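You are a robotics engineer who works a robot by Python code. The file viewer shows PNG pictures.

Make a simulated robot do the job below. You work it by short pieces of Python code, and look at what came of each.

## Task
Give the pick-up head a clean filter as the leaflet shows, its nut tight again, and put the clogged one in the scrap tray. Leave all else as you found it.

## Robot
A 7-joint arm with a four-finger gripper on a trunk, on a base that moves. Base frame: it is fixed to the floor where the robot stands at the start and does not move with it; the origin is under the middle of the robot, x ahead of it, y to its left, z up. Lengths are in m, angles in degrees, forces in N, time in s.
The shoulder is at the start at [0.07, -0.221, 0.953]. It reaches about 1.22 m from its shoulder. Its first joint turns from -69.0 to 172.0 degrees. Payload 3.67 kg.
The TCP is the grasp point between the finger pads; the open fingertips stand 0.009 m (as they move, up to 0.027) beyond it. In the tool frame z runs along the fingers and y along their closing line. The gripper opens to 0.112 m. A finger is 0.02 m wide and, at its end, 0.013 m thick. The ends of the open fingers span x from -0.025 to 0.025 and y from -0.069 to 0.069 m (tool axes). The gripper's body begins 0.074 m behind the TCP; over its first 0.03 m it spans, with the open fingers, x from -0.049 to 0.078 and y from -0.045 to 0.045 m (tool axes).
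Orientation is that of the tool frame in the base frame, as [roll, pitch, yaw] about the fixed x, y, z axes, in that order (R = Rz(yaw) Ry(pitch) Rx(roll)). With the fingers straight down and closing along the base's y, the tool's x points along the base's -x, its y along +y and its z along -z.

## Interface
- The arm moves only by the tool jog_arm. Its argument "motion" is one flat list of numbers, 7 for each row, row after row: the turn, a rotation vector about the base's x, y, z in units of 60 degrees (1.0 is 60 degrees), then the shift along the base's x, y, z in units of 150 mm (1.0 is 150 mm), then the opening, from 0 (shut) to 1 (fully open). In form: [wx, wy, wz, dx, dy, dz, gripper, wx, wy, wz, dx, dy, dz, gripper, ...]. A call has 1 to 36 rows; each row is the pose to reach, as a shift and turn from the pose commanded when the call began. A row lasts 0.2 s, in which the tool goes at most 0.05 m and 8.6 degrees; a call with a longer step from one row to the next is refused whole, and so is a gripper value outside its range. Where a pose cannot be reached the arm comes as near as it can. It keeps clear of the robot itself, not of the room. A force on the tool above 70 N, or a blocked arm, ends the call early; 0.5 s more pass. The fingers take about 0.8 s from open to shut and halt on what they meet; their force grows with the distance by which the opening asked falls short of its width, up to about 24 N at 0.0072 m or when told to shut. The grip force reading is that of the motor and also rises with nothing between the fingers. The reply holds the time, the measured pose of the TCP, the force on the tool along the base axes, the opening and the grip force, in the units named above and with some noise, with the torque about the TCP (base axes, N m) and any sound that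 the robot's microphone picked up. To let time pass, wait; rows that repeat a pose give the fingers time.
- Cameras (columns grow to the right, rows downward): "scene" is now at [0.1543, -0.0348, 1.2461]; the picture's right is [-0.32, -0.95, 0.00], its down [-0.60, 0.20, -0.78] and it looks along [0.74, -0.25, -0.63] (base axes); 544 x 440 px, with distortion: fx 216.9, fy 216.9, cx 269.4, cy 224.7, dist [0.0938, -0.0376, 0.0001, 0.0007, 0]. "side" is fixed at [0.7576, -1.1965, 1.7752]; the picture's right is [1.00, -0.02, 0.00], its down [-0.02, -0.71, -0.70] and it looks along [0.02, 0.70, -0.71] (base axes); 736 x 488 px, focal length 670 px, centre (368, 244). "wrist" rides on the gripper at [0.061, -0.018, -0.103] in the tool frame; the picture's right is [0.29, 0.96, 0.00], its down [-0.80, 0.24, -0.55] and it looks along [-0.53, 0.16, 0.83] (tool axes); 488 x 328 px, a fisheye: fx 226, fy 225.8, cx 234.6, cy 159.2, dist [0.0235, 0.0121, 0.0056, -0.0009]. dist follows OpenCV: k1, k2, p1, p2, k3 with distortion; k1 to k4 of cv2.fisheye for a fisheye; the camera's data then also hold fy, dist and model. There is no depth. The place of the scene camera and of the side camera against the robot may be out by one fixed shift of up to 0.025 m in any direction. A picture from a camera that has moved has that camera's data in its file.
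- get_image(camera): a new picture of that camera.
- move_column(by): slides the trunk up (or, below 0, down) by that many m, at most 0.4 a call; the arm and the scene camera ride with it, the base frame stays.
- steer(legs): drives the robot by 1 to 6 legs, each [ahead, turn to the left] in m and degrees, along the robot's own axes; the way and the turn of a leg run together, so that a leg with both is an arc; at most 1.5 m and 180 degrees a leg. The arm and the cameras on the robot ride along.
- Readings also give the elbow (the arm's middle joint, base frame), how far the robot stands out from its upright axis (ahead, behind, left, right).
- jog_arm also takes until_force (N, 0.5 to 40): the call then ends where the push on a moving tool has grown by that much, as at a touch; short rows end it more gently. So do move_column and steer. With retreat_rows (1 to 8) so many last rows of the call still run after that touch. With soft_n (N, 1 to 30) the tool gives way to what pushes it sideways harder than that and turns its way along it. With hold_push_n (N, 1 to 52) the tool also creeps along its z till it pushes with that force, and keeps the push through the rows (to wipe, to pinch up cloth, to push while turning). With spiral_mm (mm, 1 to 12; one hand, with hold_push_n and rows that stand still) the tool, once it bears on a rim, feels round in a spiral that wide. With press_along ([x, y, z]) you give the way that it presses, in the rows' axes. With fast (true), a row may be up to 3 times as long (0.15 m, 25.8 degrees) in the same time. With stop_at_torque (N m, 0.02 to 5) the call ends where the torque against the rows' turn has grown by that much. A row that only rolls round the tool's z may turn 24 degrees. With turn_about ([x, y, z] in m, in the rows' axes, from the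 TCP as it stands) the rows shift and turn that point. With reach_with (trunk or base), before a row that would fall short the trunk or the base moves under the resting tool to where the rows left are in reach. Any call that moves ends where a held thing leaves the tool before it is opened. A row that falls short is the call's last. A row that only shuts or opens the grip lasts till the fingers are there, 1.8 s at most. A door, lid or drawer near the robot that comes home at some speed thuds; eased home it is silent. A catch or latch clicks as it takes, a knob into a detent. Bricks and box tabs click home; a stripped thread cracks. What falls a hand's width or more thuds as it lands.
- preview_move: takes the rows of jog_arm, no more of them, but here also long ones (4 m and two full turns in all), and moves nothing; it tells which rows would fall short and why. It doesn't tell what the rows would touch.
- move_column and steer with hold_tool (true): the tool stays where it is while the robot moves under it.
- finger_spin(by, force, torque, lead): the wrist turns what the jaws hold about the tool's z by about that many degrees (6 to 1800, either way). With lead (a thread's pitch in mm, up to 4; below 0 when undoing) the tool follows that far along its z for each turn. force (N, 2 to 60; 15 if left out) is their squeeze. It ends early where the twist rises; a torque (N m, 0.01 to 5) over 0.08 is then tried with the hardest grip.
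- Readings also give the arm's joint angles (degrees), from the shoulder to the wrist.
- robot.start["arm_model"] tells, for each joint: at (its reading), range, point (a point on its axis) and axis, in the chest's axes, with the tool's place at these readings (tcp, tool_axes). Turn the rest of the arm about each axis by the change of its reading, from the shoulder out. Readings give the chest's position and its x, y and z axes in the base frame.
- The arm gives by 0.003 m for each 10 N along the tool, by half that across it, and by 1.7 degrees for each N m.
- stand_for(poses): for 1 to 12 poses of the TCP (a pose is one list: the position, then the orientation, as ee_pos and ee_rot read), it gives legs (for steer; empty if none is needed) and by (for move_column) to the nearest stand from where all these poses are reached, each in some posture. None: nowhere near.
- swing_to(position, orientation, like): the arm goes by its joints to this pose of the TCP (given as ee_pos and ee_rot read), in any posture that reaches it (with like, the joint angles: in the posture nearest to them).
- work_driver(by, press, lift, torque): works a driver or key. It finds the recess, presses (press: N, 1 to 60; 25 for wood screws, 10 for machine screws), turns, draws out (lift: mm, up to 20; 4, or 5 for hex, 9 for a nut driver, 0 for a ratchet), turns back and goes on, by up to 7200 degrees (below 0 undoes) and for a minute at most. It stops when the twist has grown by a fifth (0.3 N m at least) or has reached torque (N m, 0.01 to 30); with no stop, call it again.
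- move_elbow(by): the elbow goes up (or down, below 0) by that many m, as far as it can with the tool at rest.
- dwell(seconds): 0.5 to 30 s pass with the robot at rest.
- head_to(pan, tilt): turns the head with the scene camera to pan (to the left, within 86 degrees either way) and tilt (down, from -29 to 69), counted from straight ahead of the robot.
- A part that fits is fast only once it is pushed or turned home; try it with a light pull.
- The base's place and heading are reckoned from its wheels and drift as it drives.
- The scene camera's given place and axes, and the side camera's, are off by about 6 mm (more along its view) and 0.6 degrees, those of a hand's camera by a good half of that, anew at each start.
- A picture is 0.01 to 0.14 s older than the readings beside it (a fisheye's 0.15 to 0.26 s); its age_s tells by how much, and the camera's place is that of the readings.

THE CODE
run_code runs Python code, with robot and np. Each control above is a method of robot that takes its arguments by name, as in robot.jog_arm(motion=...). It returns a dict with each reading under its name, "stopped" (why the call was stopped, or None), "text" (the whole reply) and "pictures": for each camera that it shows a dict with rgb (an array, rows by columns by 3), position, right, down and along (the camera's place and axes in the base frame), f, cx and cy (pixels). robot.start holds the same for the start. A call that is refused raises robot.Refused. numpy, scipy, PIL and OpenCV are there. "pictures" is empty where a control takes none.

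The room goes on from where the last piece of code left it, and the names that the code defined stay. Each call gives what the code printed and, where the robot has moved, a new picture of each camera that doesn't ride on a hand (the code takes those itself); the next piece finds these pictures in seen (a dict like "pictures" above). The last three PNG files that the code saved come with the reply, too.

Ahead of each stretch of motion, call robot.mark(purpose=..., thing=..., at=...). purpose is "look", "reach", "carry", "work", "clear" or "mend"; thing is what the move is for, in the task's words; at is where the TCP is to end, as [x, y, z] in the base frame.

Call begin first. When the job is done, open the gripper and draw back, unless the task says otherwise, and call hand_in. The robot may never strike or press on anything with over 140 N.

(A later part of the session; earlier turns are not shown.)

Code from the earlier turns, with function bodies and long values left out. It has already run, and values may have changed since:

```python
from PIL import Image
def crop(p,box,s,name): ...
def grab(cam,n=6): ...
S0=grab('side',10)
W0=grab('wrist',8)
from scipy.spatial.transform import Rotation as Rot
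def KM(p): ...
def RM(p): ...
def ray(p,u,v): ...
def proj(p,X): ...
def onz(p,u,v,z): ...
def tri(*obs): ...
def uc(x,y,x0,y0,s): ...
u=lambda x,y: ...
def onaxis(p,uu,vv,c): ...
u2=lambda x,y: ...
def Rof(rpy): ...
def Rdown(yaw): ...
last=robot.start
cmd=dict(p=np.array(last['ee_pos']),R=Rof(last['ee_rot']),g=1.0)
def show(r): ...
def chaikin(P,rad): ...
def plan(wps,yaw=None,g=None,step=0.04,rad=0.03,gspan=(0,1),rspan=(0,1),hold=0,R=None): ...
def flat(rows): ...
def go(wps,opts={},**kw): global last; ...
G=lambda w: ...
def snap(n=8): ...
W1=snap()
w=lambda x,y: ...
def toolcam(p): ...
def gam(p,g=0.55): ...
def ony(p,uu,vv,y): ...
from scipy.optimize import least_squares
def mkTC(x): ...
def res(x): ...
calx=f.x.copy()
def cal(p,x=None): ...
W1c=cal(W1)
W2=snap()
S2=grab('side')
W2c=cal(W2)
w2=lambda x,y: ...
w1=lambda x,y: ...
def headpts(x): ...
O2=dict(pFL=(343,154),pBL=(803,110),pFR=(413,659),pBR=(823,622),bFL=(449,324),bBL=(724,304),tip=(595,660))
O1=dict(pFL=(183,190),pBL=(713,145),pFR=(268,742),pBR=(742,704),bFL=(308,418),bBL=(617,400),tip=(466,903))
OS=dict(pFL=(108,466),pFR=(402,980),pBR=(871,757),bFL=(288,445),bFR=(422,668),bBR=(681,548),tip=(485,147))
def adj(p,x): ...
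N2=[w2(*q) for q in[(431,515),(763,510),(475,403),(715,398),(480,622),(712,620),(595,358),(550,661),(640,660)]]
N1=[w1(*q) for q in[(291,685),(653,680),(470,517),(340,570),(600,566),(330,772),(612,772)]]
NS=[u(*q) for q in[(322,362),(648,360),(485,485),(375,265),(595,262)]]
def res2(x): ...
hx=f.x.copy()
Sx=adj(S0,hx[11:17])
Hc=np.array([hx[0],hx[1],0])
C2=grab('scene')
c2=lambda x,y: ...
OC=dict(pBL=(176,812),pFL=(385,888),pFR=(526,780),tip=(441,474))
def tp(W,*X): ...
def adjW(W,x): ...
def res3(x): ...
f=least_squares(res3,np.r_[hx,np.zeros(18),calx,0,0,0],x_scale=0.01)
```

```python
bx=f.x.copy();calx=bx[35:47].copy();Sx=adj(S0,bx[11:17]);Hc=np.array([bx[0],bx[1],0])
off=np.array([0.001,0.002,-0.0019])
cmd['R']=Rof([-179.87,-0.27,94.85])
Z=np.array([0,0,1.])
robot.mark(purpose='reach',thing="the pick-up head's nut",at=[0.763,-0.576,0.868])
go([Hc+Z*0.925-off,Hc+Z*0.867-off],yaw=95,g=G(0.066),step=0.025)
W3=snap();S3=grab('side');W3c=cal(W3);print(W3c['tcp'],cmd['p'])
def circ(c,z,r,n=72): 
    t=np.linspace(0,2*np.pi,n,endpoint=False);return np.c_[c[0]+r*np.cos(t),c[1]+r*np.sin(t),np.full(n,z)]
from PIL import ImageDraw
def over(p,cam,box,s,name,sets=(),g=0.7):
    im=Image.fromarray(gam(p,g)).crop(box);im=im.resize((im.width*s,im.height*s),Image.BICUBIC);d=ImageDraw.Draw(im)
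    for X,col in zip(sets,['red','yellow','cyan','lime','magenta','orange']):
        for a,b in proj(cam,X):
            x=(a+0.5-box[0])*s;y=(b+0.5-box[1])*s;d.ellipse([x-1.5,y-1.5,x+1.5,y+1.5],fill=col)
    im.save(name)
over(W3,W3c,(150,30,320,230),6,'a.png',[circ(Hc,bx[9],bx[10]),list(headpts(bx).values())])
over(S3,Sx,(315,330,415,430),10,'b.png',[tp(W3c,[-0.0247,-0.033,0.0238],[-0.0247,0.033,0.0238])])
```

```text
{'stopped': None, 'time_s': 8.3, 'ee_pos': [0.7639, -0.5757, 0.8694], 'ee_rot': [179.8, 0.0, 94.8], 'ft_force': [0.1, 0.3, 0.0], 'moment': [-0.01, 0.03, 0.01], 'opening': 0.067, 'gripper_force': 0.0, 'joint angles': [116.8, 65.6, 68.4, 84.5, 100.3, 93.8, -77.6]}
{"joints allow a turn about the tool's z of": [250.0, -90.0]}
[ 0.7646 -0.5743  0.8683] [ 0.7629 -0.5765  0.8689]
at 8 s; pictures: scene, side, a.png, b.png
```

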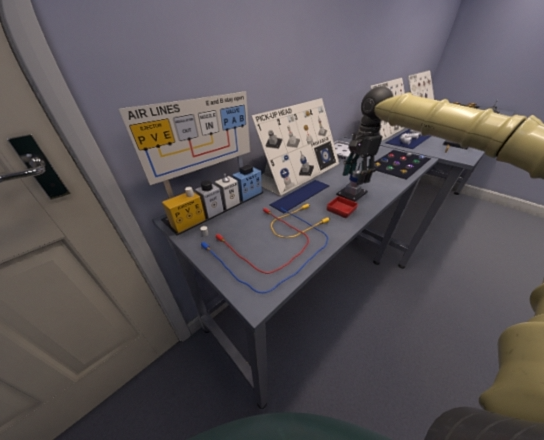

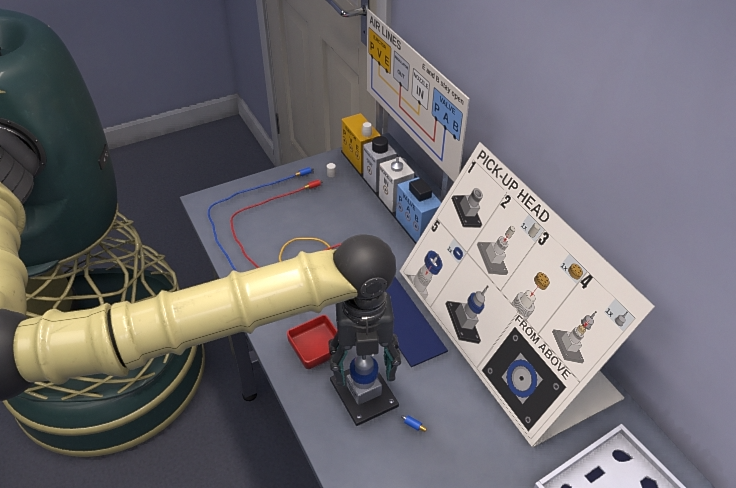

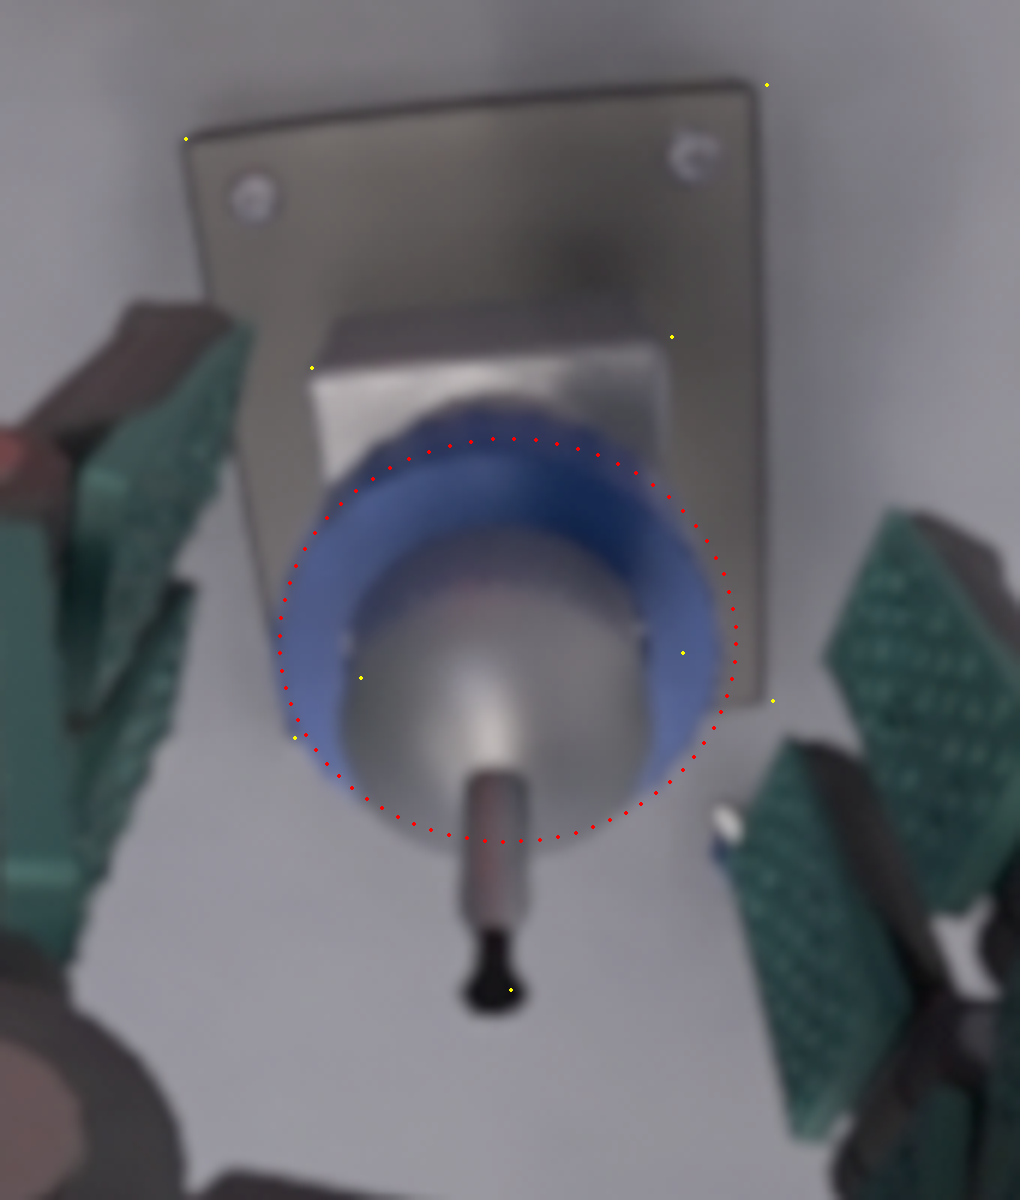

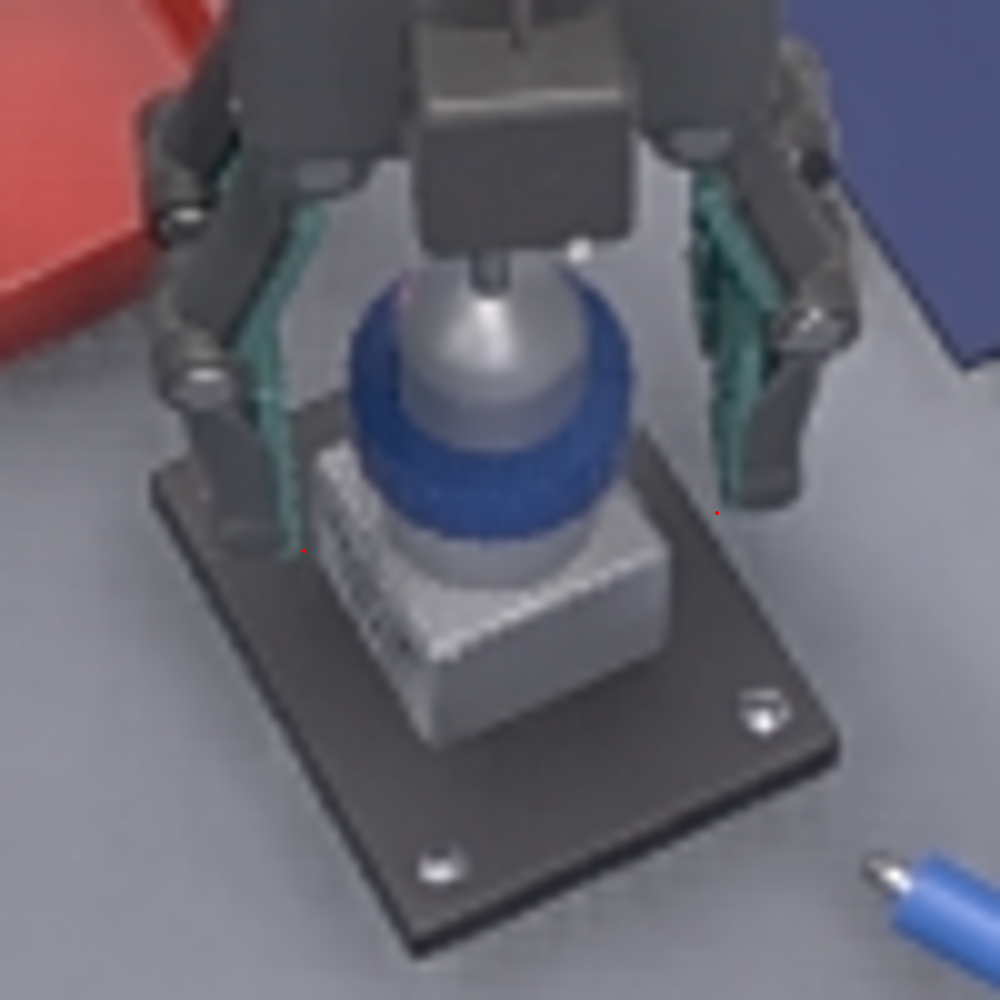

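```python
w3=lambda x,y:uc(x,y,150,30,6)
O3=dict(pFL=(180,143),pBL=(760,87),pBR=(767,704),bFL=(308,376),bBL=(666,341),tip=(494,990))
N3=[w3(*q) for q in[(277,650),(722,650),(500,451),(310,748),(692,748),(690,543),(305,553)]]
def res4(x):
    r=res3(x[:50]);P=headpts(x);Sx=adj(S0,x[11:17]);cam=adjW(cal(W3,x[35:47]),x[50:56])
    for k,q in O3.items(): r+=list((proj(cam,P[k])[0]-w3(*q))/0.4)
    for q in N3: r.append((np.linalg.norm(onz(cam,*q,x[9])[:2]-x[:2])-x[10])/0.0003)
    r+=list(((proj(Sx,tp(cam,[-0.0247,-0.0335,0.0236],[-0.0247,0.0335,0.0236]))-np.array([uc(303,556,315,330,10),uc(722,513,315,330,10)]))/0.5).ravel())
    return r+list(x[50:53]/0.0007)+list(x[53:56]/0.0015)
f=least_squares(res4,np.r_[bx,np.zeros(6)],x_scale=0.01);print(f.x,f.cost)
bx=f.x.copy();calx=bx[35:47].copy();Sx=adj(S0,bx[11:17]);Hc=np.array([bx[0],bx[1],0])
A=adjW(cal(W3),bx[50:56]);print('tcp',A['tcp'],'off',A['tcp']-cmd['p'],Rot.from_matrix(A['Rt']).as_euler('xyz',degrees=True))
print('nut top in tool',A['Rt'].T@(Hc+Z*bx[9]-A['tcp']))
for n,q,rr in[('nut top',(485,485),0.023),('nut bot',(485,541),0.023),('noz shoulder',(485,390),0.0145),('noz at nut',(485,436),0.0145),('neck base',(485,592),0.017),('stem',(485,272),0.003)]:
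    print(n,onaxis(Sx,*u(*q),Hc-np.array([0,rr,0])))
print(onaxis(Sx,*u(402,1000),headpts(bx)['pFR']))
```

```text
[ 0.7635 -0.5748  0.7862  0.4623  0.0397  0.049   0.0218  0.8169  0.904   0.8545  0.0233 -0.0003  0.0062 -0.0203 -0.0016  0.0001  0.0004  0.0053
  0.0004 -0.0197  0.0055 -0.0017 -0.0075  0.0005 -0.0011 -0.     -0.001  -0.0008  0.0005 -0.0008  0.0007 -0.0003  0.0015  0.0006 -0.      0.0029
 -0.0017 -0.0052  0.0003  0.0007  0.0027  0.0087  0.0213  0.0251  0.0052  0.0005 -0.0001  0.0023  0.003  -0.0181  0.0003  0.0004  0.0004 -0.0005
  0.0003 -0.0002] 58.376886064977555
tcp [ 0.7649 -0.5739  0.8687] off [ 0.002   0.0027 -0.0002] [179.8387  -0.0653  94.7546]
nut top in tool [-0.0009 -0.0015  0.0142]
nut top [ 0.7633 -0.5978  0.8554]
nut bot [ 0.7632 -0.5978  0.8409]
noz shoulder [ 0.7635 -0.5893  0.8667]
noz at nut [ 0.7635 -0.5893  0.855 ]
neck base [ 0.7632 -0.5918  0.8182]
stem [ 0.7638 -0.5778  0.8792]
[ 0.7501 -0.6365  0.7797]
at 8 s; pictures: none, as the robot has not moved
```

```python
robot.mark(purpose='reach',thing="the pick-up head's nut",at=[0.7625,-0.5765,0.868])
go([cmd['p']+np.array([-0.0014,-0.0009,-0.001])],g=G(0.039),hold=3)
print(last['text'])
W4=snap();W4c=cal(W4);print(W4c['tcp'],cmd['p'])
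over(W4,W4c,(150,30,320,230),6,'a.png',[circ(Hc,bx[9],bx[10]),list(headpts(bx).values()),tp(W4c,*[[a,b,0.026] for a in(-0.025,-0.005,0.005,0.025) for b in(-last['opening']/2,last['opening']/2)])])
```

```text
{'stopped': None, 'time_s': 9.8, 'ee_pos': [0.7633, -0.575, 0.8686], 'ee_rot': [179.8, 0.4, 95.4], 'ft_force': [3.9, 1.1, 1.7], 'moment': [-0.02, -0.02, 0.0], 'opening': 0.0443, 'gripper_force': 14.1, 'joint angles': [116.8, 65.7, 68.2, 84.7, 100.0, 93.9, -78.1]}
{'mean force': [3.04, 1.11, 1.49], "joints allow a turn about the tool's z of": [250.0, -90.0]}
time_s: 9.8
ee_pos: [0.7633, -0.575, 0.8686]
ee_rot: [179.8, 0.4, 95.4]
ft_force: [3.9, 1.1, 1.7]
mean force: [3.04, 1.11, 1.49]
moment: [-0.02, -0.02, 0.0]
opening: 0.0443
gripper_force: 14.1
joint angles: [116.8, 65.7, 68.2, 84.7, 100.0, 93.9, -78.1]
elbow: [0.2959, -0.6806, 1.0533]
joints allow a turn about the tool's z of: [250.0, -90.0]
trunk travel left (down, up): [-0.401, 0.439]
robot x, y, heading: [-0.0014, -0.0043, 0.4]
stands out: [0.812, 0.28, 0.3, 0.764]
chest position: [0.0002, -0.0003, 0.953]
chest axes: [[1.0, 0.0001, -0.0004], [-0.0001, 1.0, 0.0007], [0.0004, -0.0007, 1.0]]
head pan, tilt: [-18.4, 38.9]
[ 0.7635 -0.5741  0.8667] [ 0.7615 -0.5774  0.8679]
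at 10 s; pictures: scene, side, a.png
```

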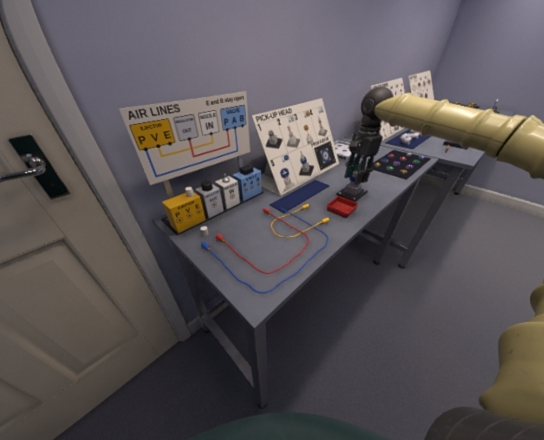

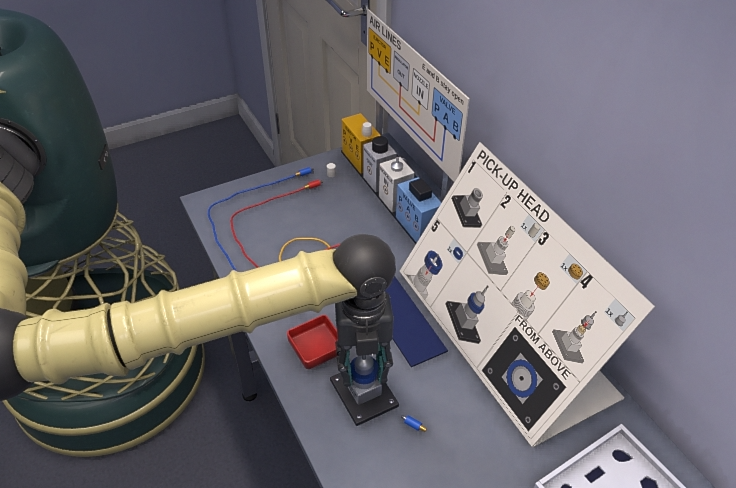

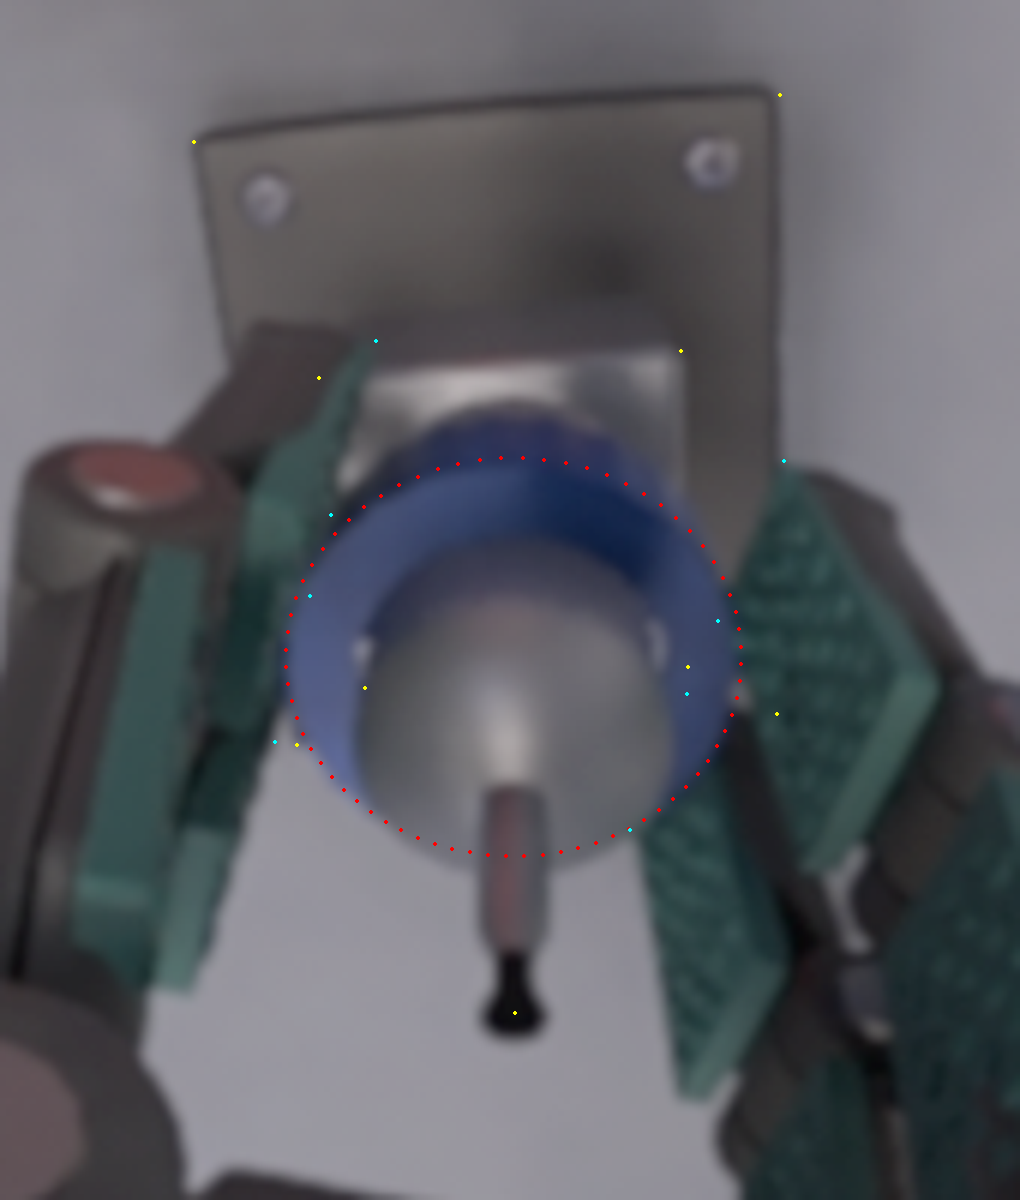

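```python
robot.mark(purpose='work',thing="the pick-up head's nut",at=[0.763,-0.575,0.872])
go([cmd['p']+np.array([0.0005,0.0001,0])],g=G(0.03),hold=1)
def turn(deg,dz=0,n=None,opts={},hold=0):
    global last
    n=n or int(np.ceil(abs(deg)/8))
    rows=[[0,0,deg/60*i/n,0,0,dz/0.15*i/n,cmd['g']] for i in range(1,n+1)];rows+=[rows[-1]]*hold
    last=robot.jog_arm(motion=flat(rows),**opts)
    cmd['R']=Rot.from_rotvec([0,0,deg],degrees=True)*cmd['R'];cmd['p']=cmd['p']+Z*dz;show(last)
turn(4,n=2)
```

```text
{'stopped': None, 'time_s': 10.6, 'ee_pos': [0.7633, -0.575, 0.8686], 'ee_rot': [179.8, 0.4, 95.4], 'ft_force': [2.2, -0.8, 1.6], 'moment': [0.01, 0.03, 0.03], 'opening': 0.0443, 'gripper_force': 23.2, 'joint angles': [116.8, 65.6, 68.2, 84.7, 100.0, 93.9, -78.1]}
{"joints allow a turn about the tool's z of": [250.0, -90.0]}
{'stopped': None, 'time_s': 11.3, 'ee_pos': [0.7632, -0.575, 0.8686], 'ee_rot': [179.8, 0.2, 98.4], 'ft_force': [2.3, 0.5, 3.8], 'moment': [-0.05, -0.02, -0.26], 'opening': 0.0443, 'gripper_force': 23.2, 'joint angles': [116.8, 65.6, 68.3, 84.7, 100.0, 93.9, -81.1]}
{"joints allow a turn about the tool's z of": [250.0, -90.0]}
at 11 s; pictures: scene, side
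```

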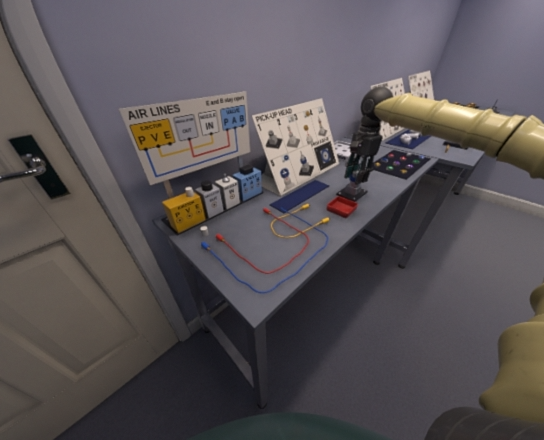

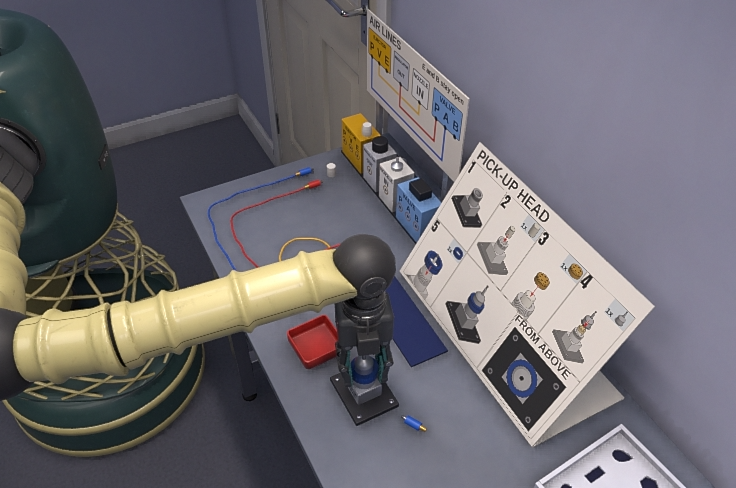

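```python
turn(76,dz=0.0008,n=5)
W5=snap();W5c=cal(W5);print(W5c['tcp'],cmd['p'])
over(W5,W5c,(150,30,320,230),6,'a.png',[circ(Hc,bx[9],bx[10]),list(headpts(bx).values())])
```

```text
{'stopped': None, 'time_s': 12.6, 'ee_pos': [0.7623, -0.5764, 0.8689], 'ee_rot': [179.9, 0.3, 175.3], 'ft_force': [1.9, -1.8, 0.8], 'moment': [-0.04, -0.03, -0.05], 'opening': 0.0443, 'gripper_force': 23.5, 'joint angles': [115.3, 66.1, 70.7, 84.8, 99.4, 94.5, -158.0]}
{"joints allow a turn about the tool's z of": [330.0, -10.0]}
[ 0.7622 -0.5764  0.868 ] [ 0.762  -0.5773  0.8687]
at 13 s; pictures: scene, side, a.png
```

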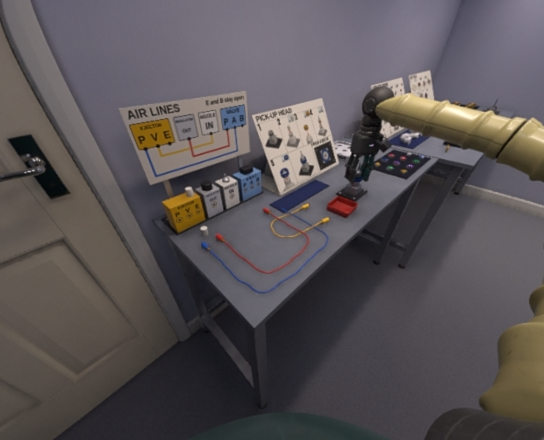

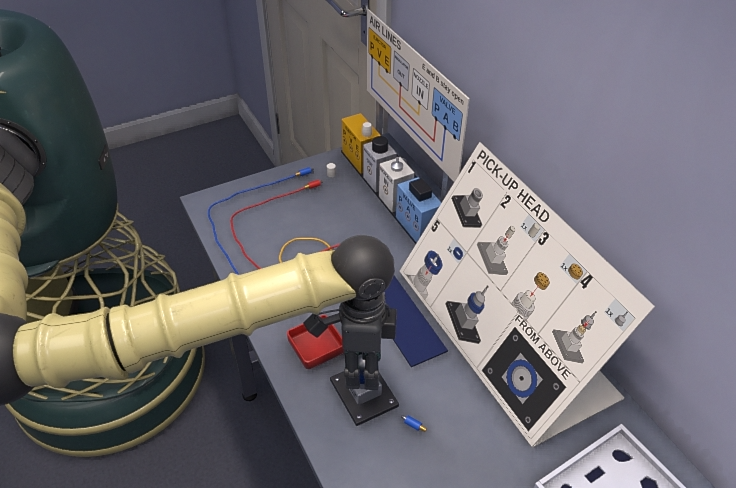

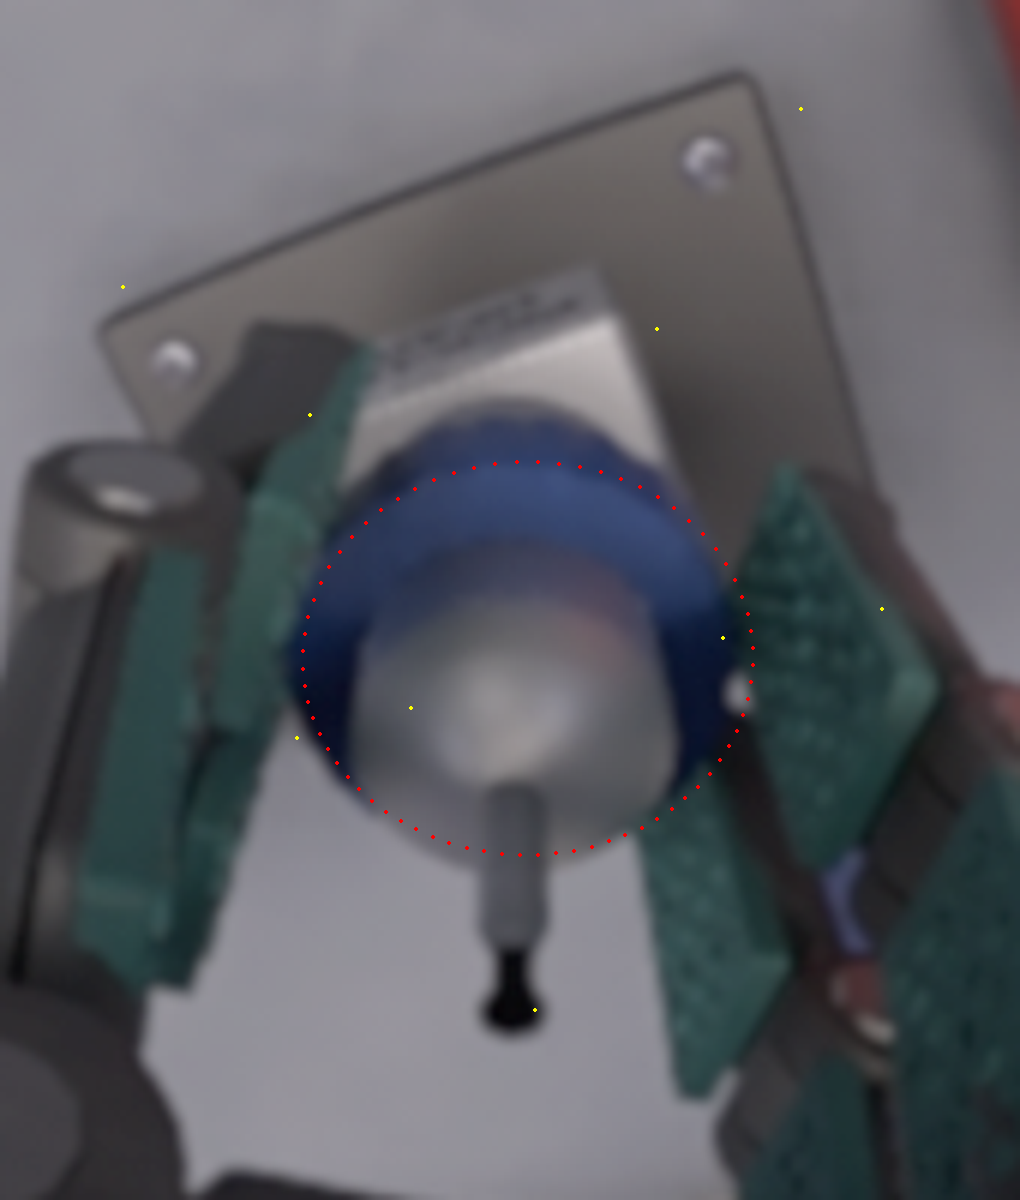

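```python
S5=grab('side');over(S5,Sx,(315,330,415,430),8,'b.png',[list(headpts(bx).values())])
last=robot.finger_spin(by=-360,force=15,torque=0.5,lead=-2.5);print(last['text'])
W6=snap();W6c=cal(W6);print(W6c['tcp'],cmd['p'])
over(W6,W6c,(150,30,320,230),6,'a.png',[circ(Hc,bx[9],bx[10]),list(headpts(bx).values())])
```

```text
time_s: 38.4
ee_pos: [0.7642, -0.5771, 0.8743]
ee_rot: [-178.9, 0.0, -4.5]
ft_force: [0.5, -0.2, -0.1]
mean force: [0.44, -0.16, -0.72]
moment: [0.06, 0.02, -0.01]
opening: 0.0658
gripper_force: 0.1
joint angles: [131.0, 61.7, 47.2, 83.8, 109.6, 86.5, 18.9]
elbow: [0.2905, -0.6662, 1.1114]
trunk travel left (down, up): [-0.401, 0.439]
robot x, y, heading: [-0.0014, -0.0043, 0.4]
stands out: [0.852, 0.28, 0.3, 0.755]
chest position: [0.0001, -0.0004, 0.9525]
chest axes: [[1.0, -0.0001, -0.0003], [0.0001, 1.0, 0.0008], [0.0003, -0.0008, 1.0]]
head pan, tilt: [-18.4, 38.9]
fingers rolled: -360.0
strokes: 4
[ 0.7658 -0.5764  0.8727] [ 0.762  -0.5773  0.8687]
at 38 s; pictures: scene, side, b.png, a.png
```

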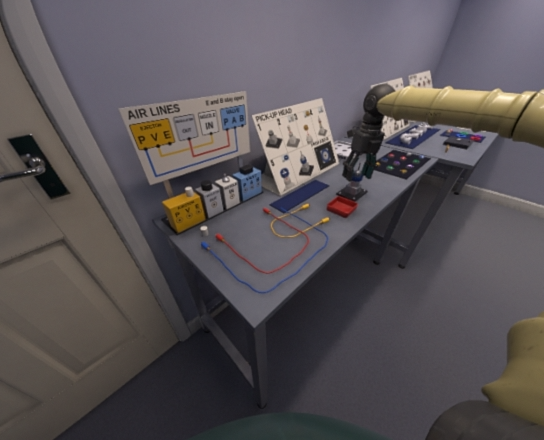

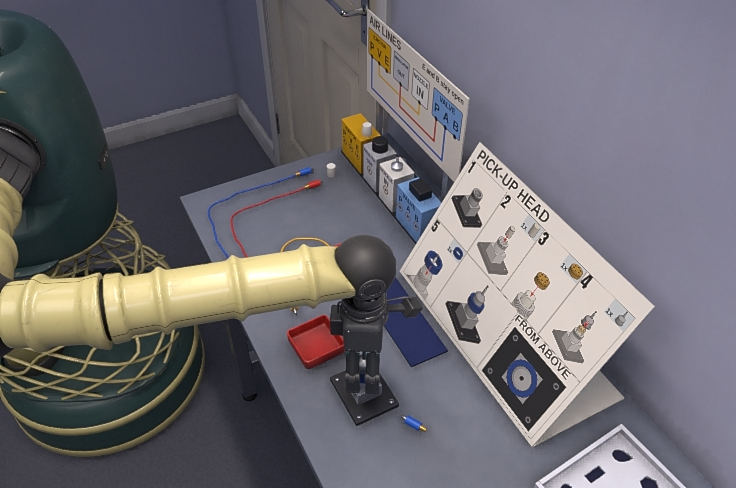

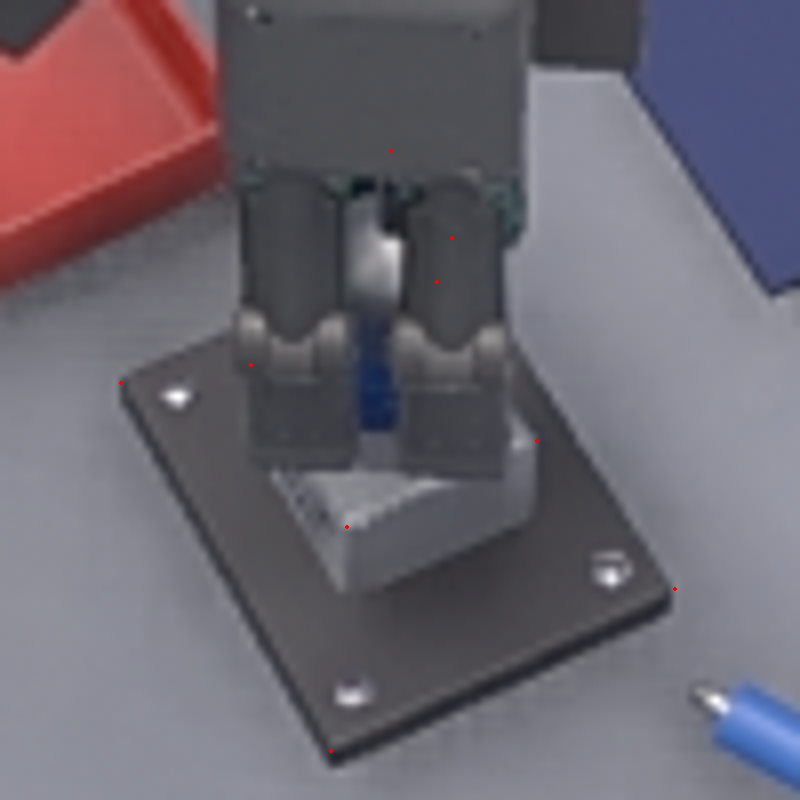

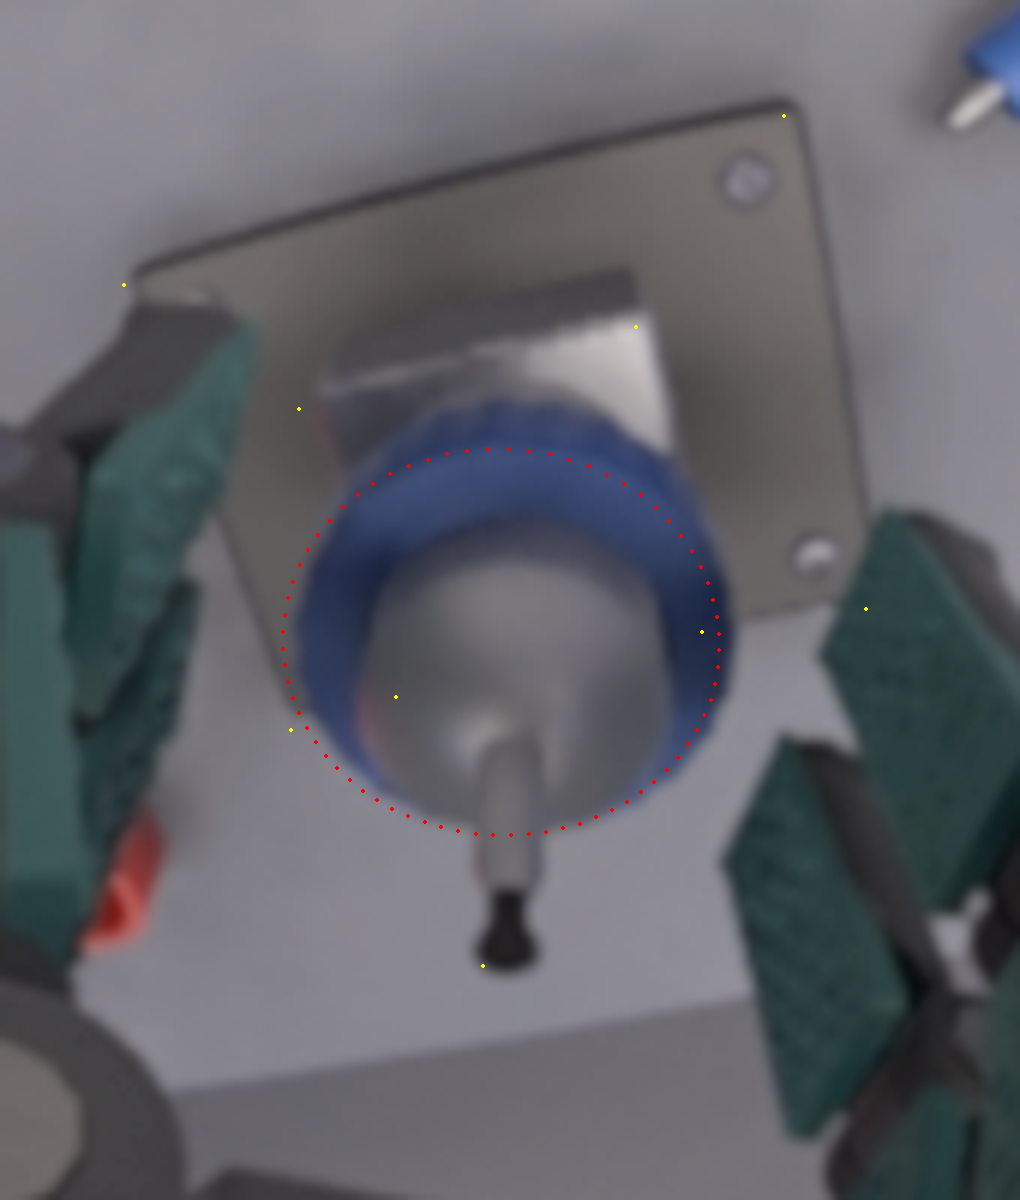

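```python
def pnp(Wc,O,f_,rs=0.004):
    P=headpts(bx)
    def rr(x):
        c=adjW(Wc,x);return list(np.concatenate([(proj(c,P[k])[0]-f_(*q))/0.4 for k,q in O.items()]))+list(x[:3]/0.002)+list(x[3:]/rs)
    f=least_squares(rr,np.zeros(6),x_scale=0.01);A=adjW(Wc,f.x)
    print('pnp',f.x,round(f.cost,1),'tcp',A['tcp'],Rot.from_matrix(A['Rt']).as_euler('xyz',degrees=True));return A
def fitcirc(cam,pts,c0,r=None,z=None):
    def un(x): return x[:2],(x[2] if z is None else z),(x[3] if r is None else r)
    def rr(x):
        c,zz,r_=un(x);return [np.linalg.norm(onz(cam,*q,zz)[:2]-c)-r_ for q in pts]+list((x-c0)*1e-3)
    return un(least_squares(rr,np.array(c0,float),x_scale=0.01,xtol=1e-12,gtol=1e-14).x)
A6=pnp(W6c,dict(pBL=(128,277),pBR=(803,102),bBL=(317,388),bBR=(651,311),tip=(506,948)),w3)
print(fitcirc(A6,[w3(*q) for q in[(298,640),(737,635),(335,745),(700,748),(640,800),(385,792),(520,446)]],[*Hc[:2],0.858,0.0233],r=0.0233))
S6=grab('side');over(S6,Sx,(315,330,415,430),8,'b.png',[circ(Hc,0.841,0.023),circ(Hc,0.845,0.023)])
```

```text
pnp [-0.0028  0.0013 -0.001   0.0017 -0.0022 -0.0007] 14.2 tcp [ 0.763  -0.5751  0.8718] [-178.6384   -0.3191   -4.4914]
(array([ 0.7615, -0.5752]), np.float64(0.8533844965219163), 0.0233)
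at 38 s; pictures: b.png
```

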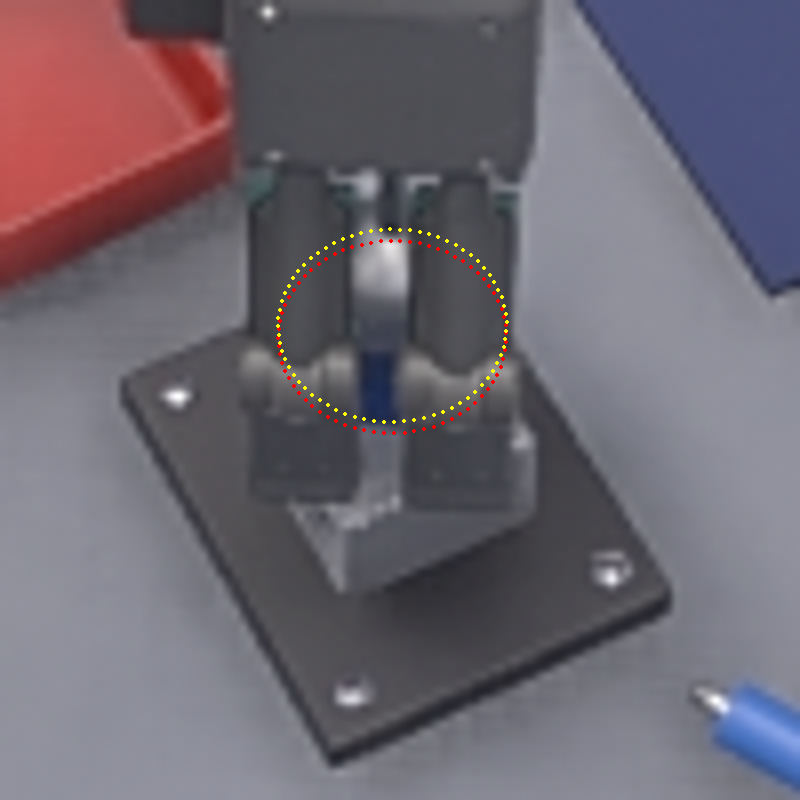

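```python
cmd.update(p=A6['tcp'].copy(),R=Rof([-178.8,-0.1,-4.5]),g=G(0.0655))
go([[Hc[0],Hc[1],0.8712]],yaw=-4.5,g=G(0.039),hold=2)
last=robot.finger_spin(by=-720,force=15,torque=0.5,lead=-3);print(last['text'])
W7=snap();W7c=cal(W7);print(W7c['tcp'],cmd['p'])
over(W7,W7c,(150,30,320,230),6,'a.png',[circ(Hc,bx[9],bx[10]),list(headpts(bx).values())])
S7=grab('side');over(S7,Sx,(315,330,415,430),8,'b.png',[circ(Hc,0.841,0.023),circ(Hc,0.851,0.023)])
```

```text
{'stopped': None, 'time_s': 39.3, 'ee_pos': [0.7646, -0.5766, 0.8744], 'ee_rot': [-179.8, 0.1, -4.4], 'ft_force': [-1.3, -1.7, 1.5], 'moment': [0.22, -0.01, 0.01], 'opening': 0.0437, 'gripper_force': 14.2, 'joint angles': [131.1, 61.4, 46.9, 83.9, 109.0, 86.7, 19.2]}
{'mean force': [-1.87, -1.11, 1.35], "joints allow a turn about the tool's z of": [180.0, -190.0]}
time_s: 66.4
ee_pos: [0.7637, -0.5753, 0.8863]
ee_rot: [180.0, -0.1, 165.5]
ft_force: [-0.7, -0.4, 0.0]
moment: [0.0, -0.01, -0.01]
opening: 0.0437
gripper_force: 23.7
joint angles: [129.1, 62.3, 51.5, 83.8, 107.2, 89.3, -150.0]
elbow: [0.2894, -0.6687, 1.1034]
trunk travel left (down, up): [-0.401, 0.439]
robot x, y, heading: [-0.0014, -0.0043, 0.4]
stands out: [0.815, 0.28, 0.3, 0.756]
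chest position: [0.0001, -0.0005, 0.9525]
chest axes: [[1.0, 0.0, -0.0003], [0.0, 1.0, 0.0009], [0.0003, -0.0009, 1.0]]
head pan, tilt: [-18.4, 38.9]
fingers rolled: -710.0
strokes: 5
stopped: it has come off its thread and is still held
[ 0.7631 -0.5755  0.8829] [ 0.7635 -0.5748  0.8712]
at 66 s; pictures: scene, side, a.png, b.png
```

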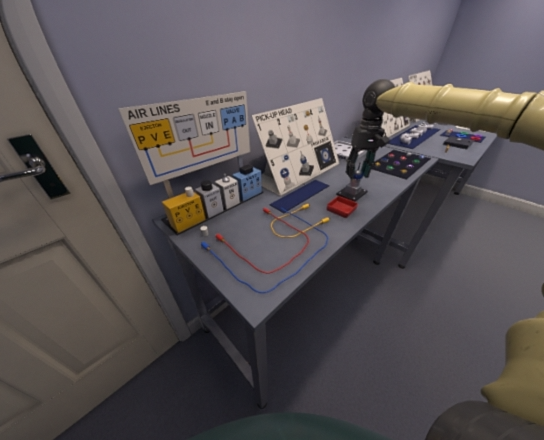

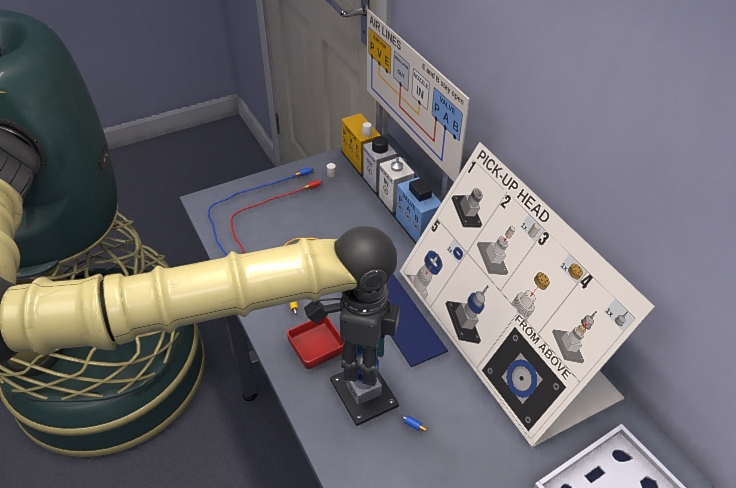

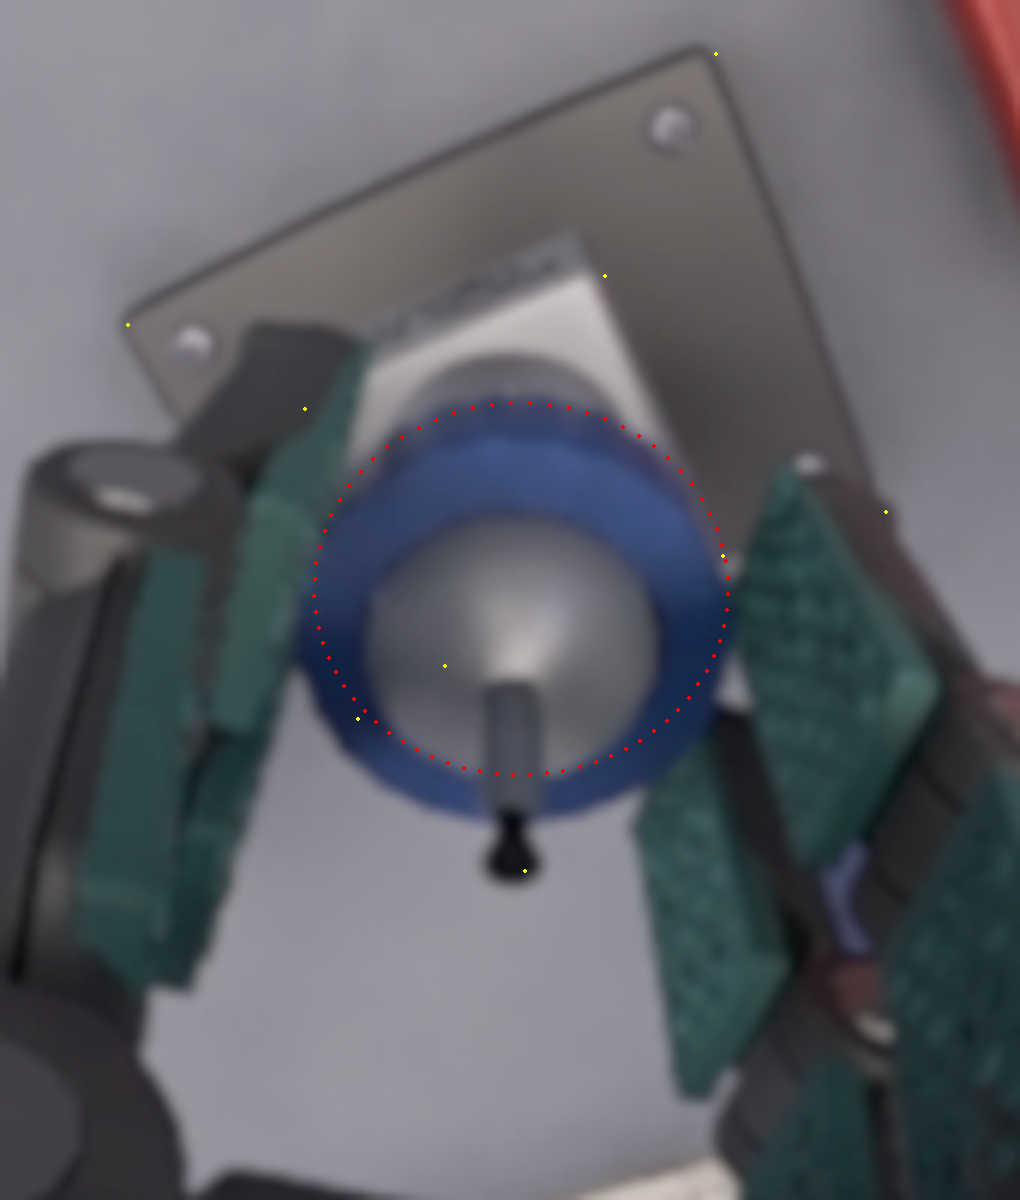

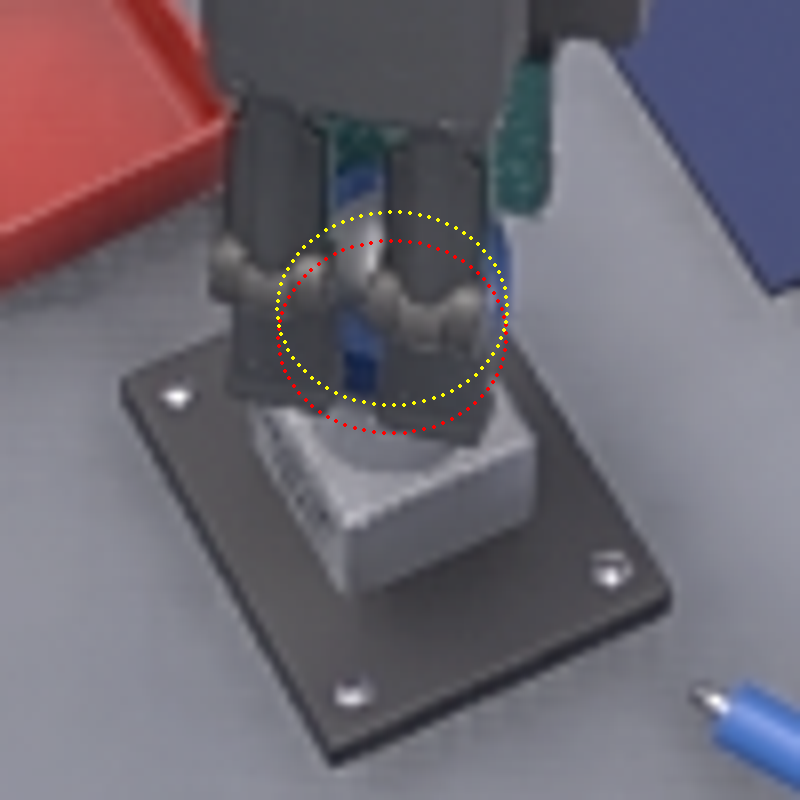

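```python
A7=pnp(W7c,dict(pFR=(116,324),pFL=(706,48),bFL=(596,273),tip=(513,862)),w3)
c_,z_,r_=fitcirc(A7,[w3(*q) for q in[(298,645),(733,630),(340,743),(420,803),(600,805),(690,745),(520,437),(660,487)]],[*Hc[:2],0.866,0.0233],r=0.023);print(c_,z_,A7['Rt'].T@(np.r_[c_,z_]-A7['tcp']))
mat=[onz(Sx,*q,0.781) for q in[uc(470,412,295,220,10),(375,250),u2(890,303),u2(707,381)]];print(mat)
nb=np.array([np.cos(bx[3]),np.sin(bx[3]),0]);eb=np.array([-nb[1],nb[0],0])
m0=(mat[2]+mat[3])/2*np.array([1,1,0])-nb*0.005
Pdisc=m0+eb*0.035;Pnoz=m0+eb*0.10;Pnut=m0+eb*0.175;print(Pdisc,Pnoz,Pnut)
print('leaflet foot dist',[np.dot(onz(Sx,*q,0.78)-m0,nb) for q in[(400,271),(532,446)]])
cmd.update(p=A7['tcp'].copy(),R=Rof([180,-0.1,165.5]),g=G(0.03))
robot.mark(purpose='carry',thing='the nut, to the mat',at=list(map(float,Pnut+Z*0.815)))
go([Hc+Z*0.972,Pnut+Z*0.94,Pnut+Z*0.84],yaw=95,rad=0.025,step=0.03,rspan=(0.2,0.9),hold=1)
W8=snap();W8c=cal(W8);print(W8c['tcp'],cmd['p'])
over(W8,W8c,(0,0,488,328),3,'a.png',[circ(Pnut,0.782,0.023),mat])
```

```text
pnp [ 0.0008  0.0011 -0.0001  0.0034  0.002  -0.0011] 2.3 tcp [ 0.7639 -0.5744  0.8828] [179.9834  -0.3722 165.4464]
[ 0.7643 -0.5744] 0.8645441421010978 [-0.0005  0.0001  0.0183]
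[array([ 0.7245, -0.2718,  0.781 ]), array([ 0.7922, -0.2434,  0.781 ]), array([ 0.9131, -0.493 ,  0.781 ]), array([ 0.8462, -0.5244,  0.781 ])]
[ 0.8596 -0.4796  0.    ] [ 0.8306 -0.4214  0.    ] [ 0.7971 -0.3543  0.    ]
leaflet foot dist [np.float64(0.0618284181703938), np.float64(0.06108900824710194)]
{'stopped': None, 'time_s': 70.7, 'ee_pos': [0.7979, -0.3557, 0.8418], 'ee_rot': [-179.7, 0.1, 95.3], 'ft_force': [-0.2, -0.7, 0.9], 'moment': [0.05, 0.01, 0.02], 'opening': 0.0437, 'gripper_force': 23.7, 'joint angles': [127.4, 46.6, 46.9, 92.0, 114.9, 76.8, -62.4]}
{"joints allow a turn about the tool's z of": [260.0, -110.0]}
[ 0.7971 -0.3553  0.8409] [ 0.7971 -0.3543  0.84  ]
at 71 s; pictures: scene, side, a.png
```

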